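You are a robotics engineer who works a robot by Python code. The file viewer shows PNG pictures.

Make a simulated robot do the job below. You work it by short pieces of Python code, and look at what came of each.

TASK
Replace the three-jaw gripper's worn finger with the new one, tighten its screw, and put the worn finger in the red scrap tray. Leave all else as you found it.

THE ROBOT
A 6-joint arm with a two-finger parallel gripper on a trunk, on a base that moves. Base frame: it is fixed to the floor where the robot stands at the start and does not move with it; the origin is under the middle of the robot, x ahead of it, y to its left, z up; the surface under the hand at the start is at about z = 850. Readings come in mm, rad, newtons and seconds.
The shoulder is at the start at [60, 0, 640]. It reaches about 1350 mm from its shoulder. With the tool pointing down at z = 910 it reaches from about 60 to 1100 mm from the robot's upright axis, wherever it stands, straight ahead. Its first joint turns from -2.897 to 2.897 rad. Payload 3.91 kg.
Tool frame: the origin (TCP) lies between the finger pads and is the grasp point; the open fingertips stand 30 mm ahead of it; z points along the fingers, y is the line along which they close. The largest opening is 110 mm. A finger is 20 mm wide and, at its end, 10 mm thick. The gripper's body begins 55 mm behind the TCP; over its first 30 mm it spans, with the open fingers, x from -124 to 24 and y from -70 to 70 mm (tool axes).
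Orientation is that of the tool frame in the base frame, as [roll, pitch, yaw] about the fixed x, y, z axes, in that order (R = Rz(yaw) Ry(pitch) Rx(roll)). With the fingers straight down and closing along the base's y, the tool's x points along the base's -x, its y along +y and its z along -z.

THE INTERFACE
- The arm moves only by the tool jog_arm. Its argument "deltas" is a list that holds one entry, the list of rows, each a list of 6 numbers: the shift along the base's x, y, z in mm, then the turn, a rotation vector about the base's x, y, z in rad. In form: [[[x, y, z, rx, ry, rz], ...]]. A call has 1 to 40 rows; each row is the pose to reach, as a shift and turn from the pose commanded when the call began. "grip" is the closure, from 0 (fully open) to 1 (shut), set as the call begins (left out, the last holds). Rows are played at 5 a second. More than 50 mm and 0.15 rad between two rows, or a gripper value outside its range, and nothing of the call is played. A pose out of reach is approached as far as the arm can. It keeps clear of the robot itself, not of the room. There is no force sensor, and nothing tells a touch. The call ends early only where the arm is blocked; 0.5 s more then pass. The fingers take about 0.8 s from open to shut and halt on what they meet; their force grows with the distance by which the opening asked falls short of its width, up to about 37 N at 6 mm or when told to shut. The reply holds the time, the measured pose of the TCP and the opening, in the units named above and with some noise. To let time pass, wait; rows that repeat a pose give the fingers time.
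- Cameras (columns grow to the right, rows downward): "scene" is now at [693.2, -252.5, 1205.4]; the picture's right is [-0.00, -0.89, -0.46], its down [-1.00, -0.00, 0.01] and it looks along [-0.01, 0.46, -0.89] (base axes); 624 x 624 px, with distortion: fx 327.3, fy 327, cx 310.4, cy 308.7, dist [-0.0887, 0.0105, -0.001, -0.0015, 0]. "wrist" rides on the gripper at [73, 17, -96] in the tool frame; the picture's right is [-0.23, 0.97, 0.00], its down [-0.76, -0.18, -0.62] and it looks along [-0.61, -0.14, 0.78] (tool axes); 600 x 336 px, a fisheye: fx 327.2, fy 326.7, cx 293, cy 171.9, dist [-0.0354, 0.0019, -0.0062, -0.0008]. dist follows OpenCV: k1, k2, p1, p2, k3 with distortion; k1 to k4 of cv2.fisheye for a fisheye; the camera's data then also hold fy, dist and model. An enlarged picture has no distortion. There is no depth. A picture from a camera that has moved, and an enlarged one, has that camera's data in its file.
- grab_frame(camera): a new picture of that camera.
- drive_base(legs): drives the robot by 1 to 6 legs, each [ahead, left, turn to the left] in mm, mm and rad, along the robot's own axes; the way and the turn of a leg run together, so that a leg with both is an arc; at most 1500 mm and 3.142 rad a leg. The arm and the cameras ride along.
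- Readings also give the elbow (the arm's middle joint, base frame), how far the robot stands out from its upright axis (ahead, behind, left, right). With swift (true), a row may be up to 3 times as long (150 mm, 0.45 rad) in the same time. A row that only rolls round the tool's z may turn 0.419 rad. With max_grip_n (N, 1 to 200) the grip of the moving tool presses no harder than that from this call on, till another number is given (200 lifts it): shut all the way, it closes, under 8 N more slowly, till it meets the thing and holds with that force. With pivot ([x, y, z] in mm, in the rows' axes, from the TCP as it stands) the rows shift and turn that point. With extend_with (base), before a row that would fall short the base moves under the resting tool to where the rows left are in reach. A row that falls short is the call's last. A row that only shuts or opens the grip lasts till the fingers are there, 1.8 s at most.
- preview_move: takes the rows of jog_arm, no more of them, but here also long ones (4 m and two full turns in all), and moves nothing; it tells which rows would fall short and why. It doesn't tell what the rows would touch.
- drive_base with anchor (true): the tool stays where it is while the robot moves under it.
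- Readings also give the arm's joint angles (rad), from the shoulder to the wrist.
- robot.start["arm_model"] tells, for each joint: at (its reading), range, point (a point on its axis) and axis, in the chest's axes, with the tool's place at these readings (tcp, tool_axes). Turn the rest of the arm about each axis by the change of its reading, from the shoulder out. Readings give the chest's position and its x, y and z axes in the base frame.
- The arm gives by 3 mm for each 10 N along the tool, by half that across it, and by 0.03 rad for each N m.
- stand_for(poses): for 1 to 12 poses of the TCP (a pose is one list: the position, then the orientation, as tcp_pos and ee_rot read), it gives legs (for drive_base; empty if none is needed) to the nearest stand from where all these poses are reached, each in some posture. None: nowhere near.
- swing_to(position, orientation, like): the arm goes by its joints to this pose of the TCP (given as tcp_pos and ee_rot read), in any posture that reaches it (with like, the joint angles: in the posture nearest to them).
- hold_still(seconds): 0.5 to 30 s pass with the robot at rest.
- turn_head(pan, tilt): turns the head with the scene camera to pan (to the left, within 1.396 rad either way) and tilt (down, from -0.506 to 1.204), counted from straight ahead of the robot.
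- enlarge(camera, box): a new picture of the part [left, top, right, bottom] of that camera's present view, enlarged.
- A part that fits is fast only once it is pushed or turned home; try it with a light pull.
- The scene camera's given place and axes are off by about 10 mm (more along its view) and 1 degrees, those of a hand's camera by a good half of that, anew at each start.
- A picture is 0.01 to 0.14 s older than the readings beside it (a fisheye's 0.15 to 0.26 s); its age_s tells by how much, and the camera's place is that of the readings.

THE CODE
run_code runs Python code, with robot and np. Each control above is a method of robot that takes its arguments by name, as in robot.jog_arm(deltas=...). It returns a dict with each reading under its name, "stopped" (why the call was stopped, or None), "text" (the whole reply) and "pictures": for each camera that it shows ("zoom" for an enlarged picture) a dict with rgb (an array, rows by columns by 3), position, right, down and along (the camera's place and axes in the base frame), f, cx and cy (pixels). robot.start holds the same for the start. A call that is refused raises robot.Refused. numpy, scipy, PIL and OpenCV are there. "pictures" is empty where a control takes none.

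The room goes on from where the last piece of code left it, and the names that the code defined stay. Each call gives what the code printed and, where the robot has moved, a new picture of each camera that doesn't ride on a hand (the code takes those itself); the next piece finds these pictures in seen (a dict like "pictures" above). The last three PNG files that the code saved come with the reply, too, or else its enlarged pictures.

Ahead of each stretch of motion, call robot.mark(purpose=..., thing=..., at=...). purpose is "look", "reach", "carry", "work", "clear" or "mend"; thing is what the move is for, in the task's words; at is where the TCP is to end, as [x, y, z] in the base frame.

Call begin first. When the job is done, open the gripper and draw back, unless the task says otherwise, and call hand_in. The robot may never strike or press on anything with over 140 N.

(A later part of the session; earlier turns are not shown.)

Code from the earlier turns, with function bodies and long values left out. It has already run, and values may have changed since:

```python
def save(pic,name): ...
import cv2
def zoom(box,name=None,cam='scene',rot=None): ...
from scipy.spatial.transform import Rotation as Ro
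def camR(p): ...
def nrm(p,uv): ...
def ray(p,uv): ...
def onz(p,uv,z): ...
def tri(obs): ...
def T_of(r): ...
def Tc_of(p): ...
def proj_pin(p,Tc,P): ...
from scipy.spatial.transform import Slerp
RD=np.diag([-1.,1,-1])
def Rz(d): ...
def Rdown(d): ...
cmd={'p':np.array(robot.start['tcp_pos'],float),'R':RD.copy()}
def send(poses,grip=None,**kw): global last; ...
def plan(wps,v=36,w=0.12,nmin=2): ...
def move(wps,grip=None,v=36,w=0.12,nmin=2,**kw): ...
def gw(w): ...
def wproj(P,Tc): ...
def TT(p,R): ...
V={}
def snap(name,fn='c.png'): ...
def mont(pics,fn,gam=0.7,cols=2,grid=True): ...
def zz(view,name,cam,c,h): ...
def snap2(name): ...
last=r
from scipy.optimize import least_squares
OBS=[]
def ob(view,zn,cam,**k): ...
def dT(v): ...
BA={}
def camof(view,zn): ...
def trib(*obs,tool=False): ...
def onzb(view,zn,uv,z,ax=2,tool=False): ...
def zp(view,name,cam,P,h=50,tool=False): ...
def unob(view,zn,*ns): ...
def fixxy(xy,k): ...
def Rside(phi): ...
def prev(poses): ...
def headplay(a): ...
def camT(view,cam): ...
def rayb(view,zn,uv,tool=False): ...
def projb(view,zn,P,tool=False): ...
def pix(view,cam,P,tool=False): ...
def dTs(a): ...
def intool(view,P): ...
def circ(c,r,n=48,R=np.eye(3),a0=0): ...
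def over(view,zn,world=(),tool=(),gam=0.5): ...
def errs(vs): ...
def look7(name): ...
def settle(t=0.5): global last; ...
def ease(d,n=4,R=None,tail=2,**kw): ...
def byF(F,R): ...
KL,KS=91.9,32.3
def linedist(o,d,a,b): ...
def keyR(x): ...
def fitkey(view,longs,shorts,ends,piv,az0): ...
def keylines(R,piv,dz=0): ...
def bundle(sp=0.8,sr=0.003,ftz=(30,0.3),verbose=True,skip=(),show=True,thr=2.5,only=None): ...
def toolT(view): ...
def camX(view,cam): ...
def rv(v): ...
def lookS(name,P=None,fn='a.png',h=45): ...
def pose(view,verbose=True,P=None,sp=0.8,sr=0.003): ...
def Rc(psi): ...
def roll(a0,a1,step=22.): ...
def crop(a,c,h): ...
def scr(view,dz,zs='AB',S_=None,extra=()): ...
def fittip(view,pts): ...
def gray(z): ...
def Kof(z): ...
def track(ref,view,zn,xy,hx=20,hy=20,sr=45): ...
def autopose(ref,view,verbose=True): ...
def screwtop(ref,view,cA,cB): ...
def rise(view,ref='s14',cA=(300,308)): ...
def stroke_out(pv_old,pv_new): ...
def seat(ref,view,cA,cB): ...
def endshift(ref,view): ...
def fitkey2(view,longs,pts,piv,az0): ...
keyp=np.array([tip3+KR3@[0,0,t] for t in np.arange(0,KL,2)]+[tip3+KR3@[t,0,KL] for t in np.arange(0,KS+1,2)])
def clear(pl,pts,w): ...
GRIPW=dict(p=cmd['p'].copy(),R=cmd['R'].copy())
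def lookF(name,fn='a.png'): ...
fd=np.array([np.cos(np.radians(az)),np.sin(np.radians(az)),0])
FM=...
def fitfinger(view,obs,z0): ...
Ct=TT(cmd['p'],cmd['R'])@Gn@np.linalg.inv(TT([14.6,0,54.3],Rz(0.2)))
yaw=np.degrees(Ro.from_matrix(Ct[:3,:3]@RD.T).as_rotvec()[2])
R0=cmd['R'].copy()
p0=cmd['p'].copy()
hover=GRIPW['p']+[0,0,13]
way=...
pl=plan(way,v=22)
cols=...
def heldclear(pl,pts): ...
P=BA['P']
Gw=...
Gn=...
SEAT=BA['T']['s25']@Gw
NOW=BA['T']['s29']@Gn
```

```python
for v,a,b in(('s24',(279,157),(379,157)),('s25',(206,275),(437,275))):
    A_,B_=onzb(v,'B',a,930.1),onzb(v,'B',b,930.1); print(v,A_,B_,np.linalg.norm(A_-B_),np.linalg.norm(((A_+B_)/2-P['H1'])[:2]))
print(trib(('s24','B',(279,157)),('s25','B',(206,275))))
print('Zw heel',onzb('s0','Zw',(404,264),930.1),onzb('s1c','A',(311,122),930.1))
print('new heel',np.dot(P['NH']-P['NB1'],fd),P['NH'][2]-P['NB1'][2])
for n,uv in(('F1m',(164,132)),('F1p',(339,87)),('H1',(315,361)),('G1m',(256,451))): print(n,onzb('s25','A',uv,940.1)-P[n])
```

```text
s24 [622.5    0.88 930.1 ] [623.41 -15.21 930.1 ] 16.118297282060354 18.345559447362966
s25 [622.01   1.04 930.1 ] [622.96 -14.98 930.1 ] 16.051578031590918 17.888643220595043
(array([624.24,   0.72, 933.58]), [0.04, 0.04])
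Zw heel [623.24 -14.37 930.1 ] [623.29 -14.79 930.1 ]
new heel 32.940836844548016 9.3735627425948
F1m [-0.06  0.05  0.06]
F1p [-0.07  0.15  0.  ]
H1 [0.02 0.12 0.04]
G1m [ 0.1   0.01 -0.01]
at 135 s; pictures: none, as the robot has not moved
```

```python
FM['Bp']=[-18.5,8,10]; FM['Bm']=[-18.5,-8,10]
G24=fitfinger('s24',[('A','Fm',(161,86)),('A','Fp',(316,46)),('A','Gm',(241,381)),('A','H',(294,296)),('B','Bp',(279,157)),('B','Bm',(379,157))],86)
Gw=fitfinger('s25',[('A','Fm',(164,132)),('A','Fp',(339,87)),('A','Gm',(256,451)),('A','Gp',(411,415)),('A','H',(315,361)),('B','Bp',(206,275)),('B','Bm',(437,275))],56)
Gn=fitfinger('s29',[('A','Fm',(169,139)),('A','Fp',(343,94)),('A','Gm',(259,455)),('A','Gp',(414,420)),('A','H',(318,366)),('A','SH',(280,219)),('B','Bp',(203,264)),('B','Bm',(433,264))],56)
NOW=BA['T']['s29']@Gn
for SEAT in(BA['T']['s24']@G24,BA['T']['s25']@Gw):
    print('seat',SEAT[:3,3],'now',NOW[:3,3],'d',SEAT[:3,3]-NOW[:3,3],'rot deg',np.degrees(Ro.from_matrix(SEAT[:3,:3]@NOW[:3,:3].T).as_rotvec()))
```

```text
s24 [15.16 -0.68 85.69] [0.   0.01 0.36] res [ 0.5 -0.3 -0.6 -0.1  0.3 -0.3 -0.1  0.7  0.2 -0.  -0.1  0.1  0.   0. ]
s25 [14.32 -0.02 55.41] [ 0.06 -0.01  0.21] res [ 0.4 -0.  -0.4  0.4  0.2 -0.7 -0.4  0.4 -0.3 -0.1 -0.4 -0.1  0.   0.2  0.3 -0. ]
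s29 [13.63  0.15 55.74] [-0.    0.01  0.15] res [ 0.1 -0.1 -0.6  0.5  0.7 -0.3 -0.3  0.2  0.1  0.   0.4 -0.5 -0.4  0.   0.7  0.1 -0.   0.1]
seat [604.6   -8.19 940.34] now [604.85  -9.   952.13] d [ -0.25   0.8  -11.79] rot deg [0.12 0.15 0.05]
seat [604.4   -8.02 940.71] now [604.85  -9.   952.13] d [ -0.45   0.98 -11.42] rot deg [0.08 0.12 0.23]
at 135 s; pictures: none, as the robot has not moved
```

```python
robot.mark(purpose='carry',thing='new finger onto the jaw\'s pin',at=[618.3,-7,995.5])
p0=cmd['p'].copy(); R1=rv(np.radians([0.1,0.13,0.14]))@cmd['R']
d=np.array([-0.33,0.88,0])-(R1-cmd['R'])@Gn[:3,3]*[1,1,0]
r=send([(p0+d*0.7+[0,0,-0.8],R1),(p0+d+[0,0,-2.5],R1)]+[(p0+d+[0,0,-z],R1) for z in(4.5,6.5,8.5,10.5,12,12.6)]); settle(); lookF('s30')
```

```text
t 137.0 rows 8 tcp [617.2  -7.4 995.8] err [-1.27 -0.22  2.9 ] rot mrad [-3.14 -5.37  1.06] w 15.3  
t 137.5 err [-1.17 -0.12  2.8 ] [-3.27 -3.37  1.06] w 15.3
at 138 s; pictures: scene, a.png
```

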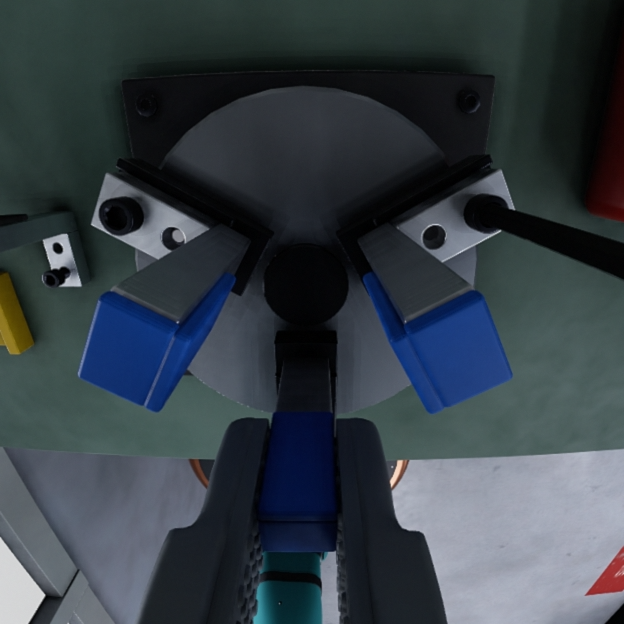

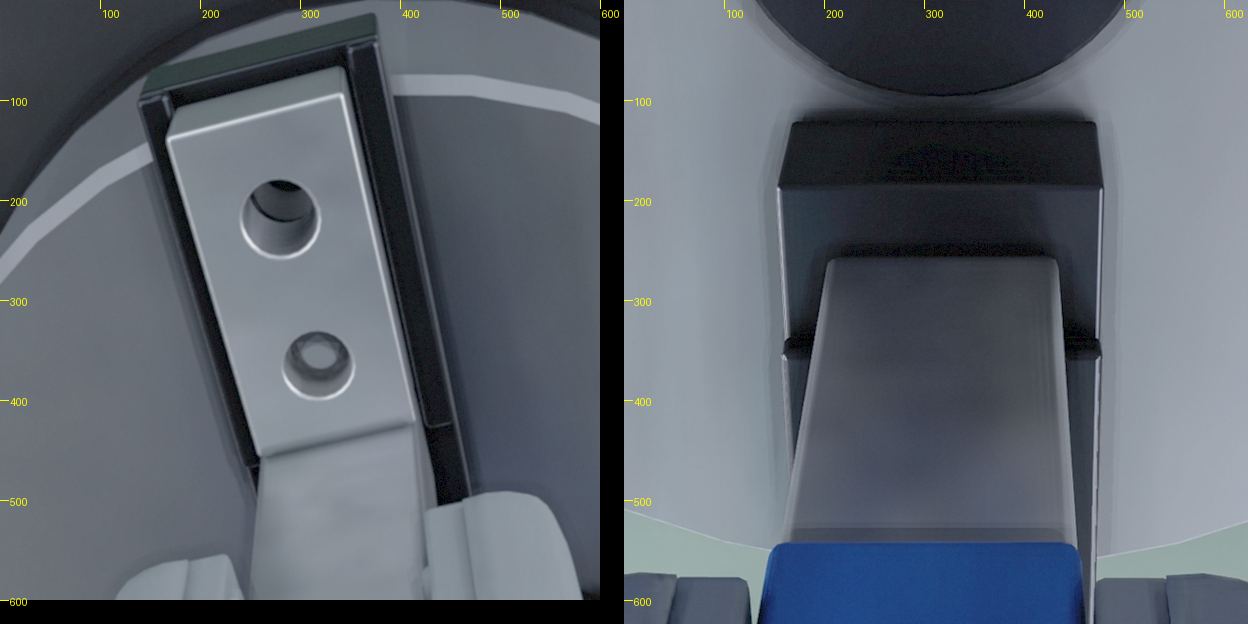

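```python
robot.mark(purpose='clear',thing='new finger on the jaw',at=[618,-7,1028])
r=send([(cmd['p'],cmd['R'])],grip=gw(24))
WS=np.array([626.1,133.6,872.]); E=np.array([-0.4,0.4,2.2])
robot.mark(purpose='reach',thing='screw in the worn finger',at=[626,133.6,896.5])
hv=np.r_[WS[:2],872+30+9]-E
way=[(cmd['p']+[0,0,36],Rdown(3.5)),(np.array([618,55,1032.]),Rdown(70)),(np.array([624,125,985.]),Rdown(145)),(hv+[0,0,32],Rdown(163)),(hv,Rdown(163))]
pl=plan(way,v=20); print(len(pl),prev(pl))
cols=np.array([np.r_[np.array([646.5,-5.6])+r_*np.array([np.cos(a),np.sin(a)])+t*np.array([-np.sin(a),np.cos(a)]),z] for a in np.radians([63.4,-56.6,183.4]) for r_ in(19,26,34) for t in(-8,0,8) for z in(950,970,990)]+[[654.5+x,135.3+y,z] for x in(-6,9) for y in(-8,0,8) for z in(870,880,890,900,910)])
print(clear(pl,cols,24)); print(clear(pl,keyp,24))
```

```text
t 138.1 rows 1 tcp [617.3  -7.5 995.5] err [-1.17 -0.32  2.6 ] rot mrad [-3.33 -2.37  1.06] w 24.0  
29 every row is in reach
[3.8, 3.9, 9.8, 9.8, 10.3, 10.8, 11.2, 11.5, 11.8, 12.6, 14.9, 17.3, 19.2, 24.6, 32.6, 42.0, 51.9, 60.9, 68.8, 70.1, 64.0, 57.5, 50.4, 42.4, 27.7, 10.8, 8.1, 8.1, 8.1]
[25.3, 27.1, 31.9, 38.6, 46.3, 51.6, 56.3, 59.2, 61.5, 64.9, 71.7, 80.9, 91.3, 93.1, 86.9, 82.7, 81.5, 83.6, 85.2, 84.2, 81.7, 82.9, 88.2, 96.8, 108.1, 119.7, 122.4, 120.8, 120.3]
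at 138 s; pictures: scene
```

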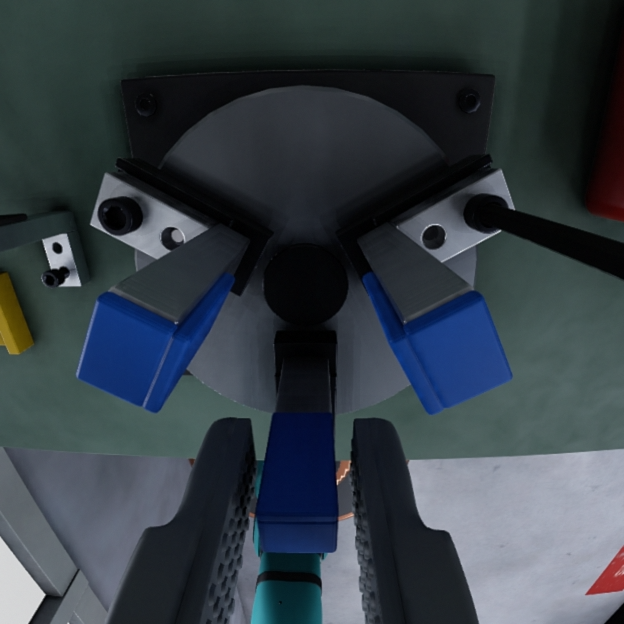

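```python
r=send(pl); settle(); lookS('s31',P=WS-[0,0,3]); save(V['s31']['full'],'c.png')
```

```text
t 144.3 rows 29 tcp [623.2 134.5 911.7] err [-3.3  1.3  2.9] rot mrad [-2.26  4.88 -2.29] w 24.0  
t 144.8 err [-3.3  1.4  3.2] [-2.26  4.88 -2.29] w 24.0
at 145 s; pictures: scene, a.png, c.png
```

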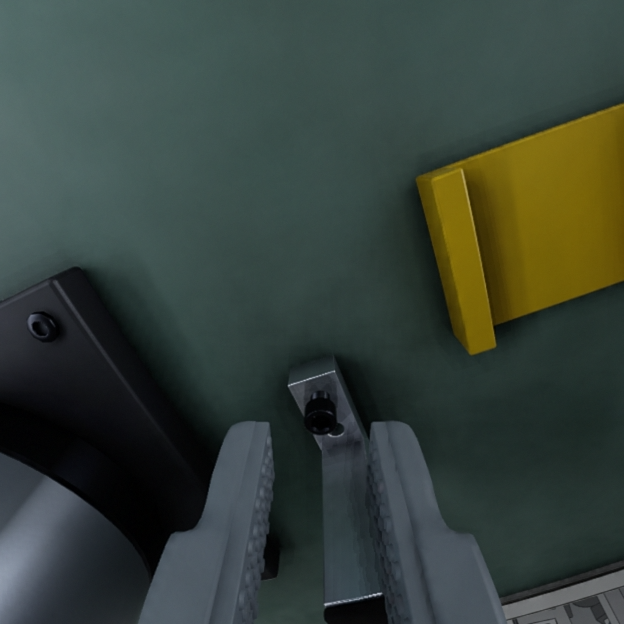

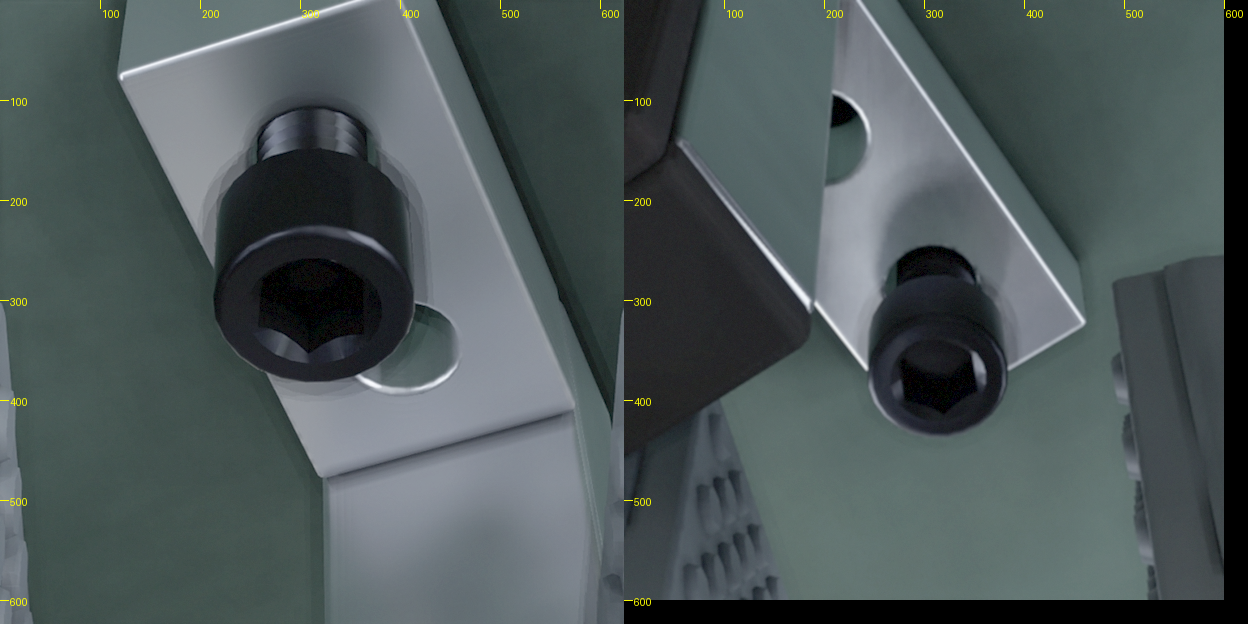

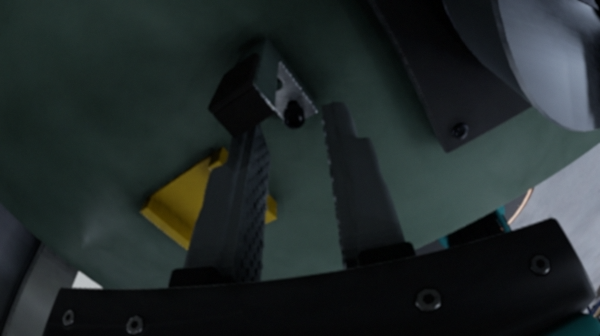

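```python
q,e=trib(('s31','A',(314,305)),('s31','B',(314,377)),tool=True); print(q,e)
d=cmd['R']@(q-[0,0,22.5]); print(d)
r=move([(cmd['p']+d*[1,1,0.35],cmd['R']),(cmd['p']+d,cmd['R'])],v=7)
r=send([(cmd['p'],cmd['R'])],grip=1.0)
WPICK=dict(p=cmd['p'].copy(),T=T_of(last))
robot.mark(purpose='carry',thing='screw to the new finger',at=[590.7,-8.9,974])
r=ease([0,0,16],n=5,tail=0); settle()
def lookT(name,P_=(0,0,40),fn='a.png'):
    snap2(name); a=zp(name,'A','C',P_,50,tool=True); b=zp(name,'B','W',P_,45,tool=True); mont([a,b],fn,gam=0.5)
lookT('s32')
```

```text
[ 0.17 -0.16 39.81] [0.01, 0.01]
[  0.21   0.1  -17.31]
t 146.3 rows 5 tcp [625.6 133.6 894.1] err [-1.11  0.3   2.61] rot mrad [-2.26  4.88 -2.29] w 24.0  
t 146.9 rows 1 tcp [626.6 134.2 893.2] err [-0.11  0.9   1.71] rot mrad [-3.22  5.17 -2.28] w 8.3  
t 148.3 rows 5 tcp [626.  133.5 910. ] err [-0.71  0.2   2.51] rot mrad [-2.63  7.08 -2.28] w 8.3  
t 148.8 err [-1.01  0.2   2.71] [-2.63  7.08 -2.28] w 8.3
at 149 s; pictures: scene, a.png
```

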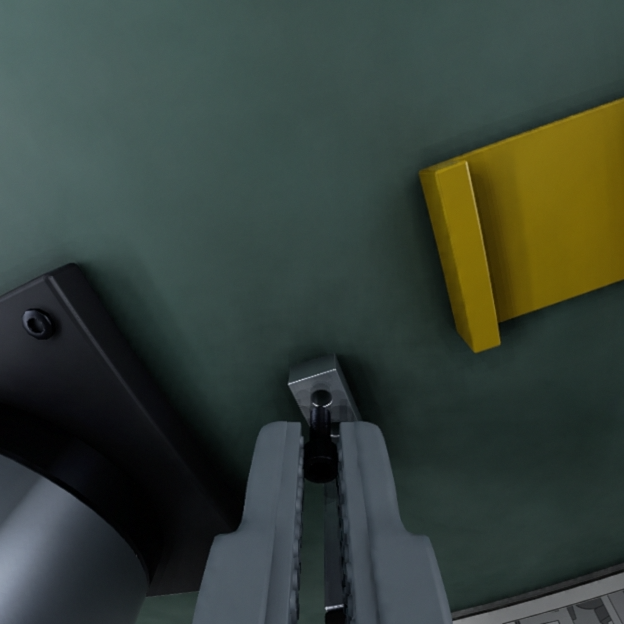

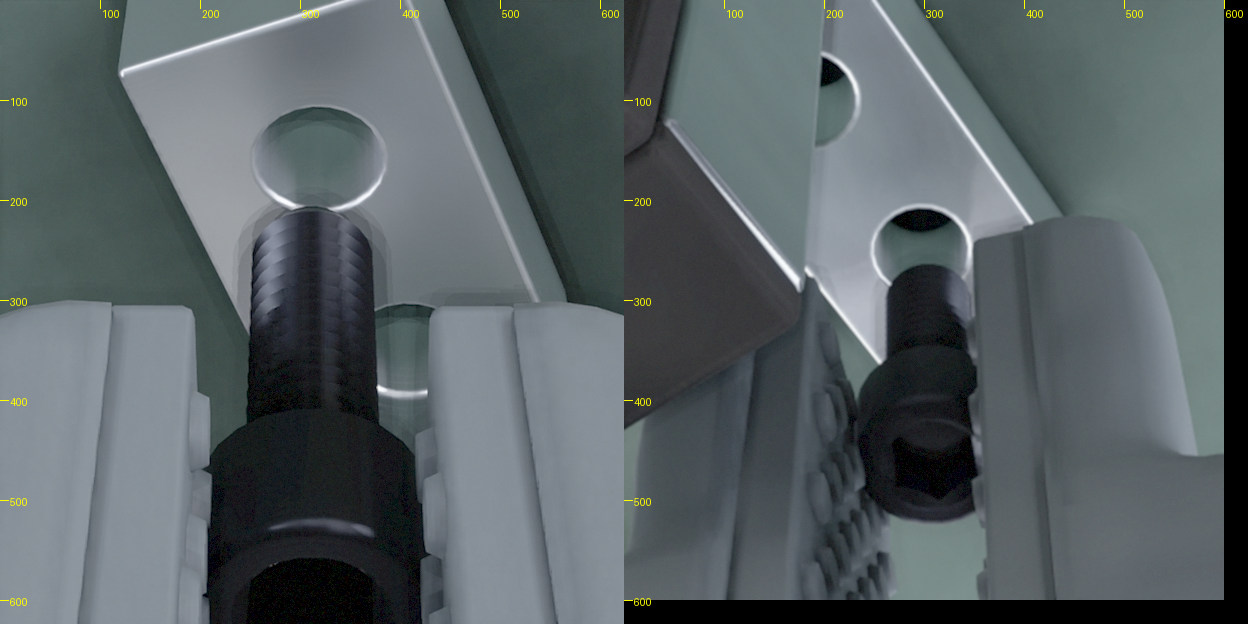

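```python
def fitend(view,apex,r=2.75):
    def res(x):
        out=[]
        for zn,uv,xm in apex:
            u=projb(view,zn,circ(x,r,180),True); out+=[u[:,1].min()-uv[1],(u[:,0].min()+u[:,0].max())/2-xm]
        return out
    so=least_squares(res,[0,0,44.]); print('tip',so.x,so.fun.round(1)); return so.x
ST=fitend('s32',[('A',(312,207),312.5),('B',(306,265),305)])
print('top',trib(('s32','A',(317,603)),('s32','B',(308,464)),tool=True),'hole',trib(('s32','A',(319,158)),('s32','B',(298,248)),tool=True))
S=P['S1'].copy(); E=np.array([-0.9,0.4,2.5]); R0=cmd['R'].copy()
hv=np.r_[S[:2],940.1+3.5+ST[2]]-E
way=[(cmd['p']+[-3,0,35],R0),(np.array([603,105,992.]),R0),(np.array([586,30,1003.]),R0),(hv+[-1,0,9],R0),(hv,R0)]
pl=plan(way,v=22); print(clear(pl,cols,8.3),clear(pl,keyp,8.3))
r=send(pl); settle(); lookT('s33')
```

```text
tip [-0.8  -0.1  42.85] [-0.  -0.3  0.1 -0.4]
top (array([-1.1 , -0.07, 22.46]), [0.01, 0.01]) hole (array([-0.47, -0.5 , 50.3 ]), [0.04, 0.04])
[8.0, 9.1, 13.9, 32.3, 51.4, 62.3, 60.9, 42.8, 27.9, 20.1, 10.7, 7.3, 6.8] [120.8, 122.1, 123.0, 117.1, 106.3, 94.9, 80.0, 63.5, 49.3, 40.0, 34.1, 26.4, 20.5]
t 152.0 rows 13 tcp [590.   -8.9 986.7] err [-1.57  0.44  2.75] rot mrad [-1.67  6.79 -2.28] w 8.3  
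t 152.5 err [-1.57  0.54  2.65] [-1.67  6.79 -2.28] w 8.3
at 153 s; pictures: scene, a.png
```

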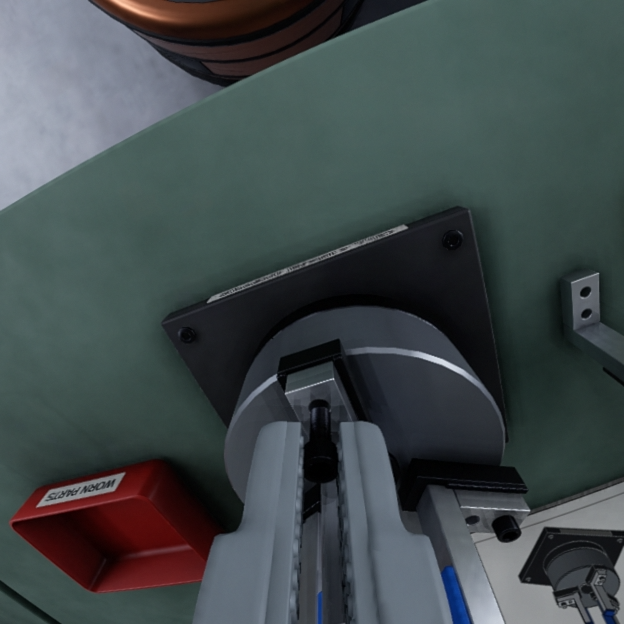

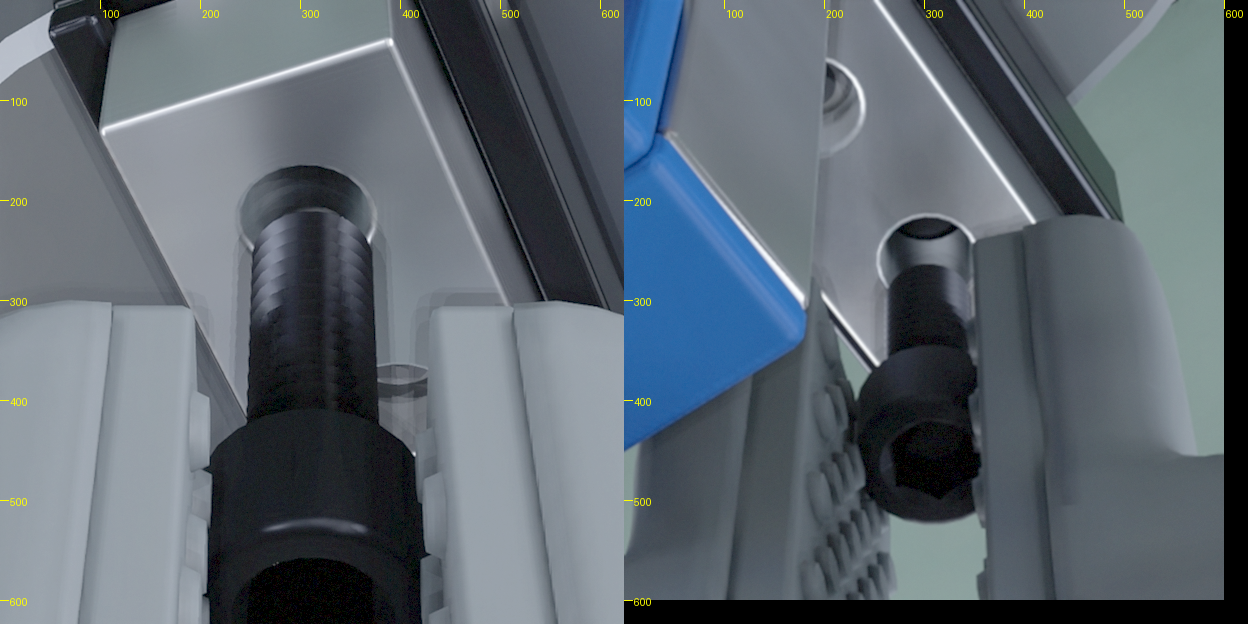

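```python
q,e=trib(('s33','A',(307.5,219)),('s33','B',(303,258.5)),tool=True); print(q,e)
d=cmd['R']@((q-ST)*[1,1,0]); gap=q[2]-ST[2]; print(d,gap)
# at rest before, the head stood 5 mm over the foot: top of head 10.6 over the foot
down=q[2]-22.46-10.6; print('down',down)
p0=cmd['p'].copy()
zs=[0.6,2,4,6.5,9,11.5,down-1.2,down-0.3]
r=send([(p0+d*(0.7 if i==0 else 1)+[0,0,-z],R0) for i,z in enumerate(zs)]); settle(); lookT('s34',(0,0,33))
```

```text
[ 0.47  0.11 46.65] [0.01, 0.01]
[ 1.16 -0.57  0.  ] 3.802316306775296
down 13.589372807901904
t 154.4 rows 8 tcp [592.1  -7.3 972.1] err [-0.63  2.61  1.44] rot mrad [-3.    9.29 -1.27] w 8.3  
t 154.9 err [-0.63  2.61  1.44] [-3.    9.29 -1.27] w 8.3
at 155 s; pictures: scene, a.png
```

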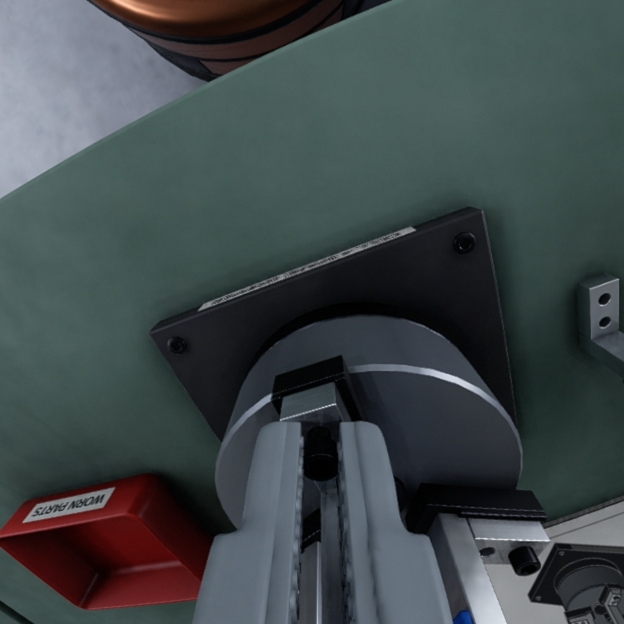

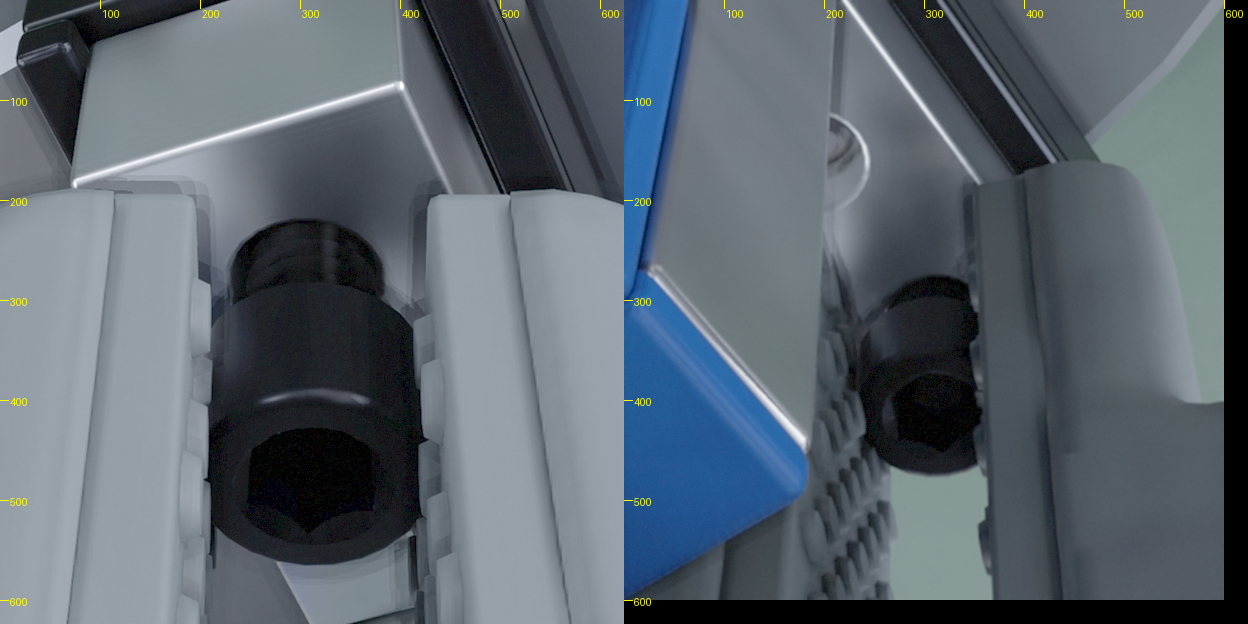

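```python
ob('s34','A','C',F1m=(75,184),F1p=(400,86)); ob('s34','B','W',C1m=(182,446)); pose('s34')
st,e=trib(('s34','A',(313,476)),('s34','B',(308,416))); print('screw top',st,e,'rise',st[2]-S[2])
OBS[:]=[o for o in OBS if o[0]!='s34']
robot.mark(purpose='clear',thing='screw in the new finger',at=[591,-8,1030])
r=send([(cmd['p'],cmd['R'])],grip=gw(15))
pose('s23'); KR3,tip3=fitkey2('s23',[('A',(316,600)),('C',(301,200)),('C',(295,450)),('B',(287,450))],[('B',(115,182),[KS,0,KL+2.8]),('B',(62,184),[KS,2.5,KL+1.44]),('B',(171,166),[KS,-2.5,KL+1.44])],np.r_[P['S3'][:2],P['S3'][2]-1.6],250)
pg=tip3+KR3@[0,0,KL]; Rg=KR3@np.diag([1.,-1,-1]); E=np.array([0.5,0.3,1.9]); ka=KR3[:,2]
robot.mark(purpose='reach',thing='hex key in the next finger\'s screw',at=pg.round(1).tolist())
way=[(cmd['p']+[-1,0,55],R0),(np.array([612,-25,1078.]),Rdown(135)),(pg-E+ka*54+[-6,3,0],Slerp([0,1],Ro.from_matrix([Rdown(135),Rg]))(0.88).as_matrix()),(pg-E+ka*42,Rg),(pg-E,Rg)]
pl=plan(way,v=18); print(len(pl),prev(pl)); print(clear(pl,cols,15)); print(clear(pl,keyp,15))
```

```text
s34 rms 0.73 max 1.3 tcp [592.21  -9.05 973.39] real-cmd [-0.51  0.86  2.73] [-0.86  9.43 -4.11]
screw top [590.55  -8.54 950.8 ] [0.15, 0.15] rise 5.092631088671396
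t 156.5 rows 1 tcp [592.6  -8.6 973.1] err [-0.13  1.31  2.44] rot mrad [ 4.98  0.56 -2.3 ] w 15.3  
s23 rms 0.23 max 0.4 tcp [ 677.29  -51.99 1033.47] real-cmd [0.91 0.3  2.57] [-0.29 -1.84  3.34]
tilt deg [ 5.45 -2.25] az 249.18205120885293 dz 0.006850222755756301 res [-0.   -0.03 -0.05 -0.14  0.03  0.03  0.01 -0.11  0.04 -0.02  0.09 -0.09 -0.    0.  ]
22 every row is in reach
[5.7, 6.2, 6.4, 7.0, 18.1, 33.5, 47.2, 56.2, 59.0, 60.6, 61.9, 63.0, 64.2, 65.3, 66.1, 67.2, 67.3, 62.5, 49.4, 33.4, 18.8, 13.4]
[12.0, 26.0, 43.4, 59.2, 74.4, 79.4, 72.0, 64.2, 56.4, 47.9, 39.3, 31.4, 25.1, 21.7, 21.5, 22.1, 22.4, 18.3, 8.7, 6.9, 7.4, 7.2]
at 156 s; pictures: scene
```

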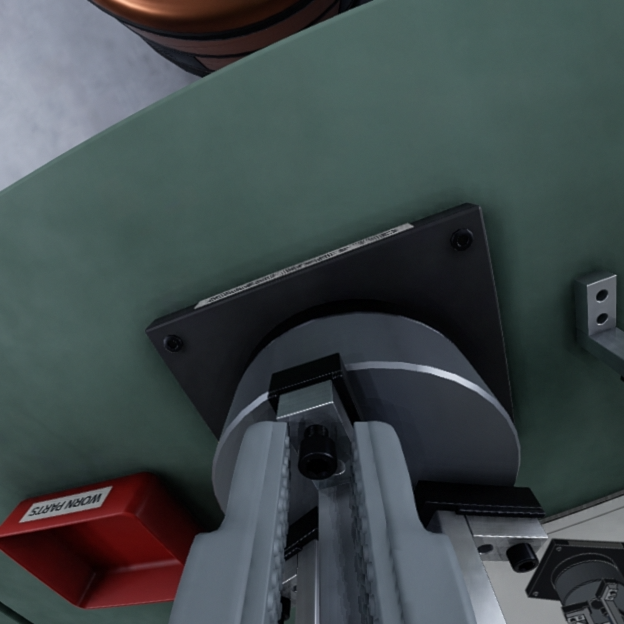

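```python
lookS('s35',P=S+[0,0,4],fn='b.png')
r=send(pl); settle(); lookS('s36',P=P['S3'])
```

```text
t 161.2 rows 22 tcp [ 673.3  -59.5 1036.2] err [0.26 1.71 4.33] rot mrad [0.01 2.49 0.23] w 15.3  
t 161.7 err [0.16 1.71 4.63] [0.01 2.49 0.23] w 15.3
at 162 s; pictures: scene, b.png, a.png
```

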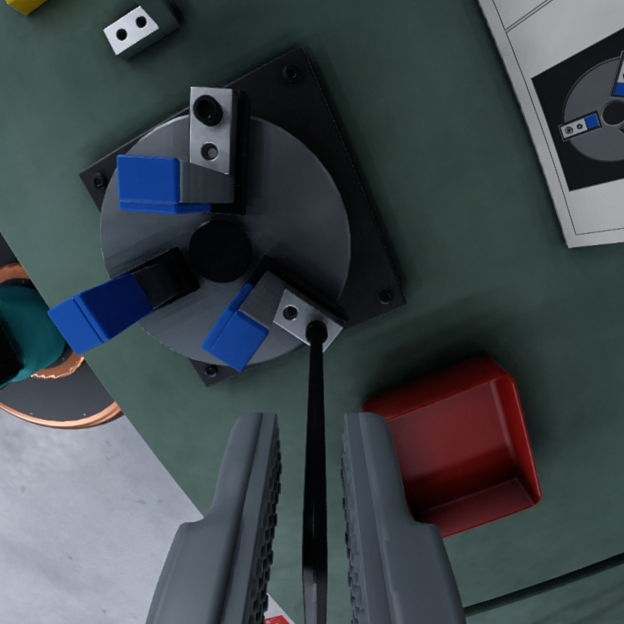

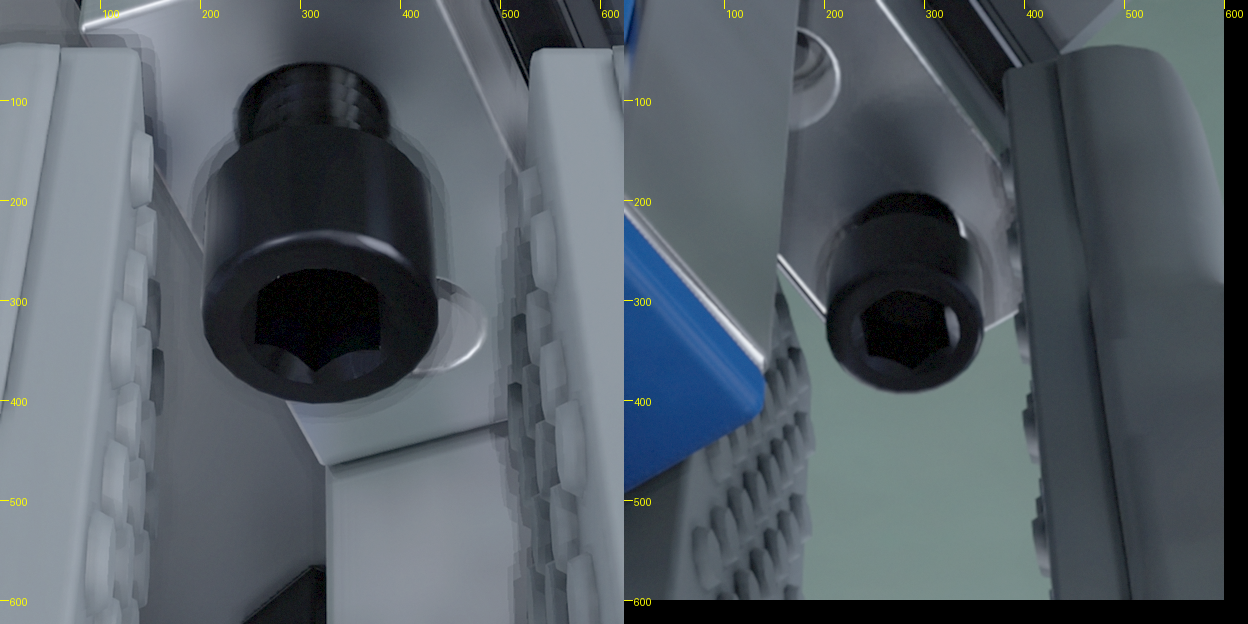

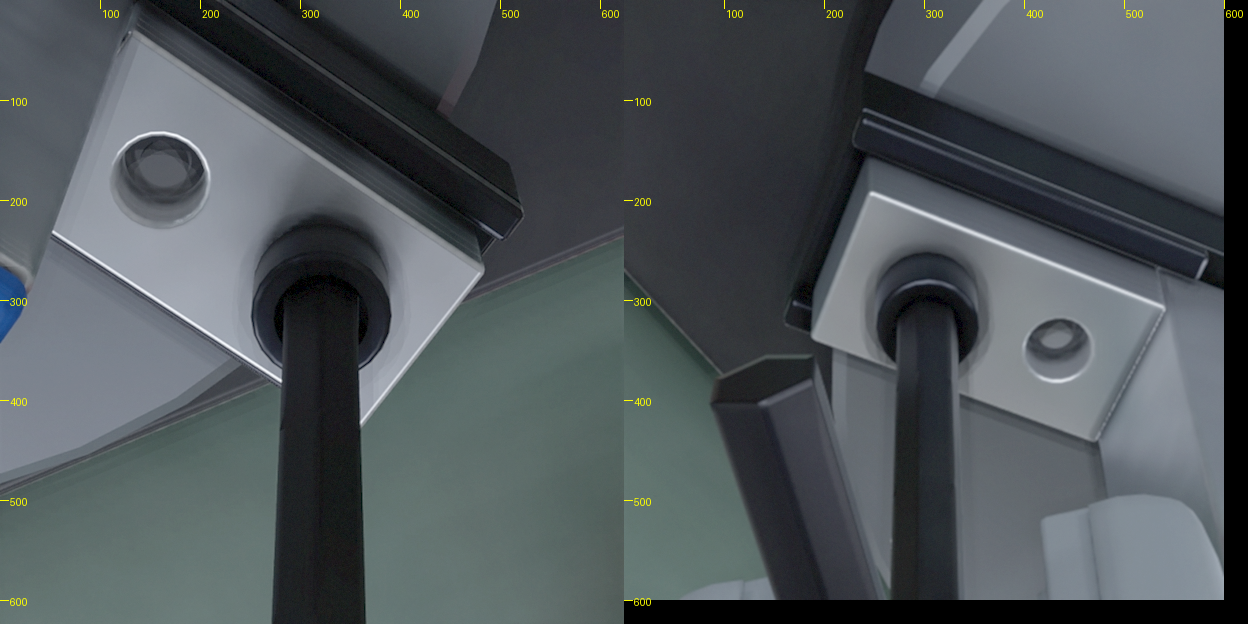

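```python
q,e=trib(('s36','A',(321,317)),('s36','B',(303,328)),tool=True); print('screw3 top in tool',q,e)
ob('s36','A','C',H3=(160,180),S3=(321,317)); ob('s36','B','W',H3=(434,350),S3=(303,328)); pose('s36')
KRb,tipb=fitkey2('s36',[('A',(319,600)),('B',(301,560))],[('B',(137,405),[KS,0,KL+2.8]),('B',(88,403),[KS,2.5,KL+1.44]),('B',(189,382),[KS,-2.5,KL+1.44])],np.r_[P['S3'][:2],P['S3'][2]-1.6],250)
print('tip',intool('s36',tipb),'top',intool('s36',tipb+KRb@[0,0,KL]),'end',intool('s36',tipb+KRb@[KS,0,KL]))
print('old: tip',intool('s36',tip3),'top',intool('s36',pg))
Hx=np.array([onzb('s35','A',u,950.6) for u in[(254,344),(316,371),(381,347)]]); print(Hx,np.degrees(np.arctan2(*(Hx[2]-Hx[0])[1::-1]))-90)
```

```text
screw3 top in tool [ 1.02 -1.38 90.13] [0.01, 0.01]
s36 rms 0.2 max 0.4 tcp [ 672.9   -59.42 1035.24] real-cmd [-0.15  1.79  3.37] [-0.04  2.75 -0.18]
tilt deg [ 5.57 -2.2 ] az 248.969859768589 dz -0.0006707837604813989 res [-0.08 -0.05  0.03  0.    0.01 -0.04  0.06  0.01  0.01 -0.07 -0.02 -0.  ]
tip [ 1.21 -1.36 93.25] top [ 1.45 -1.27  1.35] end [33.75 -1.17  1.44]
old: tip [ 1.22 -1.37 93.24] top [ 1.31 -1.13  1.34]
[[591.02 -11.66 950.6 ]
 [593.27  -9.68 950.6 ]
 [592.72  -6.7  950.6 ]] -18.917735991613483
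at 162 s; pictures: none, as the robot has not moved
```

```python
r=ease(cmd['R']@np.array([1.25,-1.3,1.7]),n=2,tail=0)
r=send([(cmd['p'],cmd['R'])],grip=1.0)
robot.mark(purpose='carry',thing='hex key to the new finger\'s screw',at=[590.7,-8.9,1042])
tipc=cmd['p']+cmd['R']@[0,0,91.3]; Rup=Rc(69.3); sl=Slerp([0,1],Ro.from_matrix([cmd['R'],Rup]))
def bytip(t,R): return (t-R@[0,0,91.3],R)
first=[bytip(tipc+[0,0,z],sl(u).as_matrix()) for u,z in((.25,0.3),(.6,1.5),(.9,5),(1,11))]
E=np.array([-0.4,0.7,2.7]); hv=np.r_[S[:2],950.8+3.2+91.3]-E
keep=dict(cmd); cmd.update(p=first[-1][0],R=first[-1][1])
pl=first+plan([(np.array([655,-62,1053.]),Rc(88)),(np.array([603,-38,1056.]),Rc(135)),(hv+[0,0,8],Rc(161.5)),(hv,Rc(161.5))],v=15); cmd.update(keep)
print(len(pl),[round(float(np.linalg.norm((cols-(p_+R_@[0,0,91.3]))[:,:2],axis=1).min()),1) for p_,R_ in pl],[round(float((p_+R_@[0,0,91.3])[2]),1) for p_,R_ in pl])
r=send(pl); settle(); lookS('s37',P=S+[0,0,5])
```

```text
t 162.3 rows 2 tcp [ 673.6  -60.5 1032.5] err [-0.28  2.18  2.45] rot mrad [0.01 2.49 0.23] w 15.3  
t 162.8 rows 1 tcp [ 673.8  -60.5 1032.5] err [-0.08  2.18  2.45] rot mrad [0.78 4.52 0.45] w 4.2  
20 [23.5, 23.5, 23.5, 23.5, 23.5, 22.6, 23.1, 24.3, 26.4, 30.2, 35.3, 35.6, 30.4, 26.4, 23.1, 19.4, 19.5, 21.3, 21.5, 21.5] [939.5, 940.7, 944.2, 950.2, 951.6, 955.6, 960.1, 961.9, 962.7, 963.4, 963.9, 964.3, 964.5, 964.7, 964.7, 964.1, 962.9, 960.7, 955.9, 951.3]
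t 167.4 rows 20 tcp [ 592.6   -9.6 1046.5] err [1.53 0.04 3.9 ] rot mrad [-1.23  3.92  1.89] w 4.2  
t 167.9 err [1.63 0.24 4.1 ] [-1.22  3.92 -0.11] w 4.2
at 168 s; pictures: scene, a.png
```

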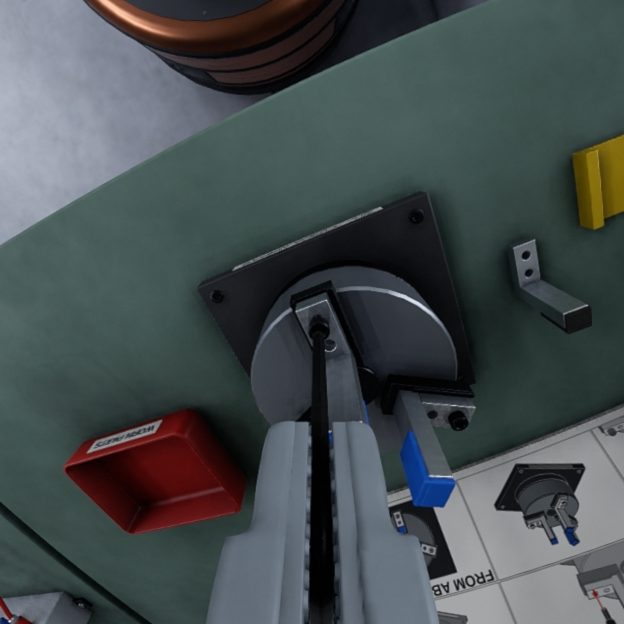

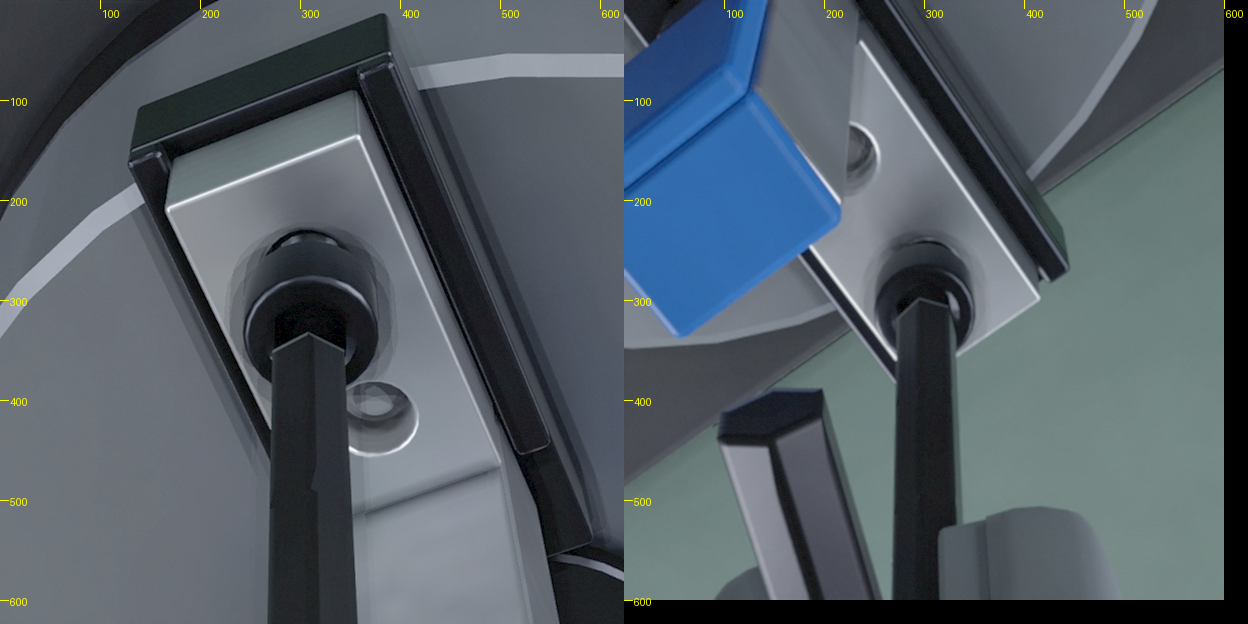

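```python
ob('s37','A','C',F1m=(167,209),F1p=(358,136),G1p=(500,463),H1=(373,418)); ob('s37','B','W',F1m=(415,298),G1m=(237,41)); pose('s37')
tp=fittip('s37',[('A',180,(308,332)),('A',120,(272,352)),('A',240,(345,352)),('B',0,(295,297)),('B',-60,(274,313)),('B',60,(324,305))])
st,_=trib(('s37','A',(311,335.5)),('s37','B',(301,316))); q=intool('s37',st); print('screw',st,_,'in tool',q)
ex=[circ(st,3.0,6,a0=41.1)]
a=scr('s37',0,S_=st,extra=ex)
mont([crop(a[0],(311,325),90),crop(a[1],(301,310),90)],'a.png',gam=0.8,grid=False)
```

```text
s37 rms 0.45 max 1.1 tcp [ 591.6    -8.82 1045.94] real-cmd [0.53 0.82 3.34] [-0.35  4.83 -2.56]
tip in tool [-0.05  0.2  91.    0.98] res [ 0.6  1.   0.3 -0.9 -0.5 -0.1  0.6 -1.9 -1.1  2.6  1.  -0.8]
screw [590.62  -8.66 951.04] [0.01, 0.01] in tool [-0.68 -0.04 94.89]
at 168 s; pictures: a.png
```

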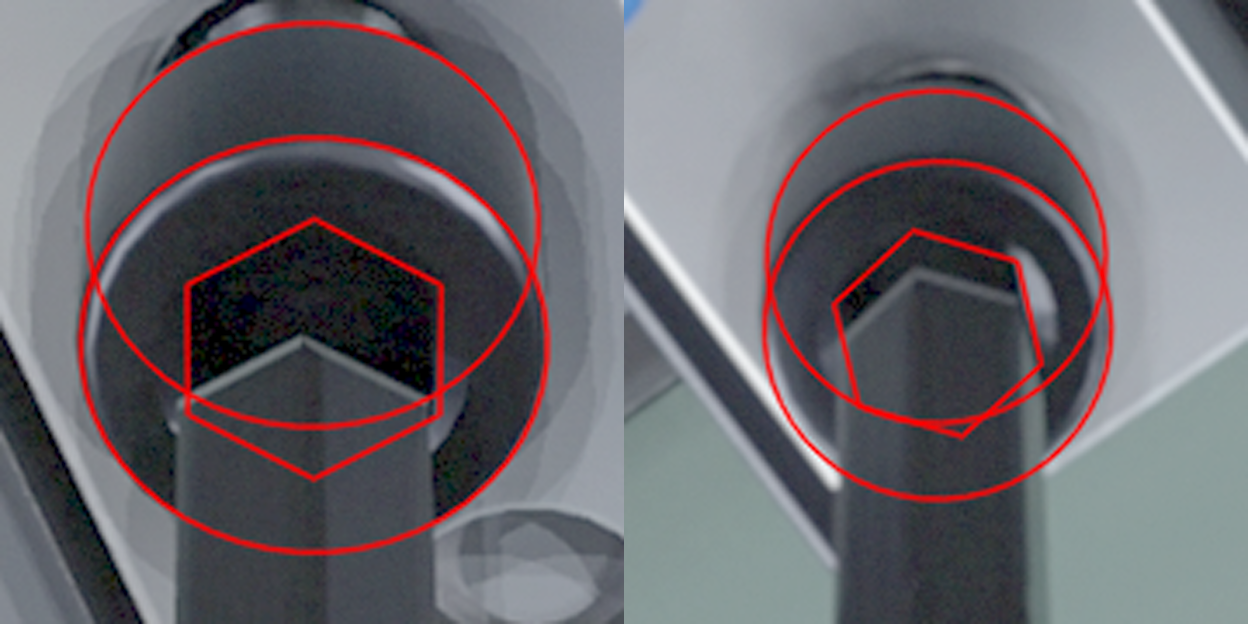

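```python
robot.mark(purpose='work',thing='run in the new finger\'s screw',at=[590.7,-8.9,1037])
d=BA['T']['s37'][:3,:3]@np.array([-0.63,-0.24,0]); pv=cmd['p']+d+[0,0,-8.2]; print(pv)
rows=[(pv+[0,0,7]-d*0.3,Rc(161.5)),(pv+[0,0,4.5],Rc(161.5)),(pv+[0,0,2],Rc(161.5)),(pv,Rc(161.5)),(pv,Rc(158))]+[(pv,Rc(a)) for a in roll(158,-143)]
r=send(rows); settle(); lookS('s38',P=S+[0,0,3])
```

```text
[ 590.55   -9.21 1034.4 ]
t 172.3 rows 20 tcp [ 591.    -8.9 1037. ] err [0.45 0.31 2.6 ] rot mrad [ 0.27  5.95 -1.78] w 4.2  
t 172.8 err [0.45 0.31 2.7 ] [ 0.27  5.95 -3.78] w 4.2
at 173 s; pictures: scene, a.png
```

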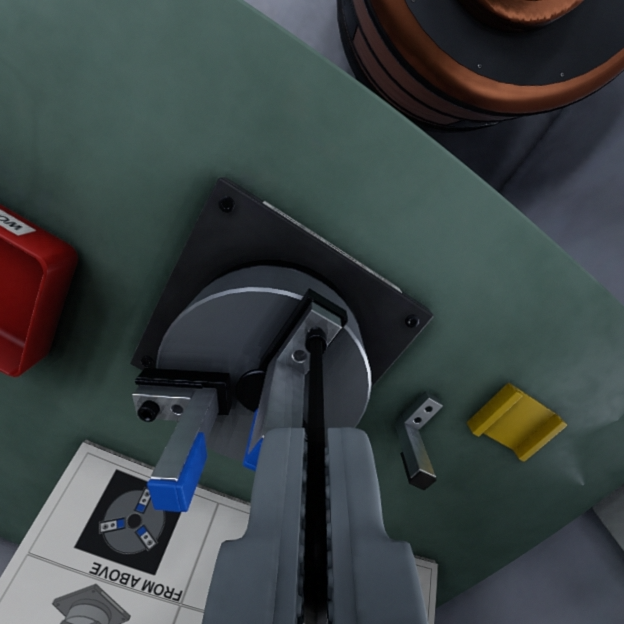

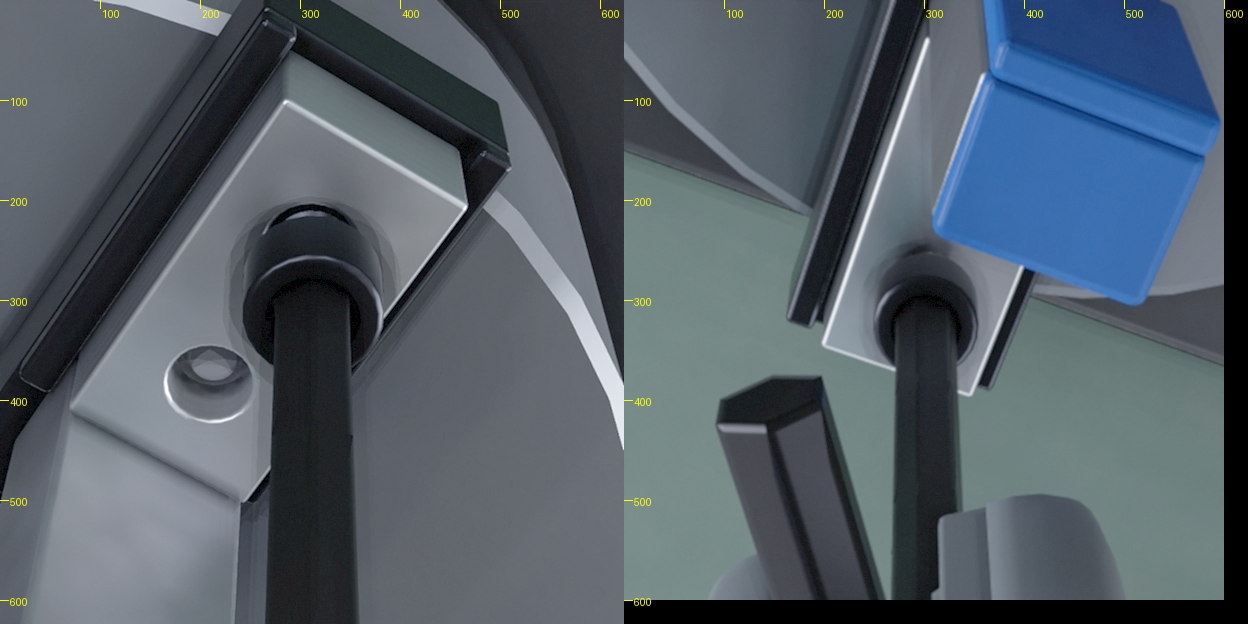

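```python
ob('s38','A','C',F1m=(286,102),F1p=(466,206),G1m=(72,408),G1p=(244,501),H1=(210,384)); ob('s38','B','W',F1p=(199,344),F1m=(346,395),G1p=(304,39)); pose('s38')
st,_=trib(('s38','A',(313,315)),('s38','B',(303,325))); print('screw',st,_,'in tool',intool('s38',st),'rise',st[2]-S[2])
a=scr('s38',0,S_=st)
mont([crop(a[0],(311,300),100),crop(a[1],(301,310),100)],'a.png',gam=0.8,grid=False)
```

```text
s38 rms 0.38 max 1.0 tcp [ 591.26   -8.63 1037.62] real-cmd [0.7  0.58 3.22] [ 1.3   5.99 -6.36]
screw [590.8   -8.79 949.72] [0.07, 0.07] in tool [-0.16  0.16 87.9 ] rise 4.014855649728588
at 173 s; pictures: a.png
```

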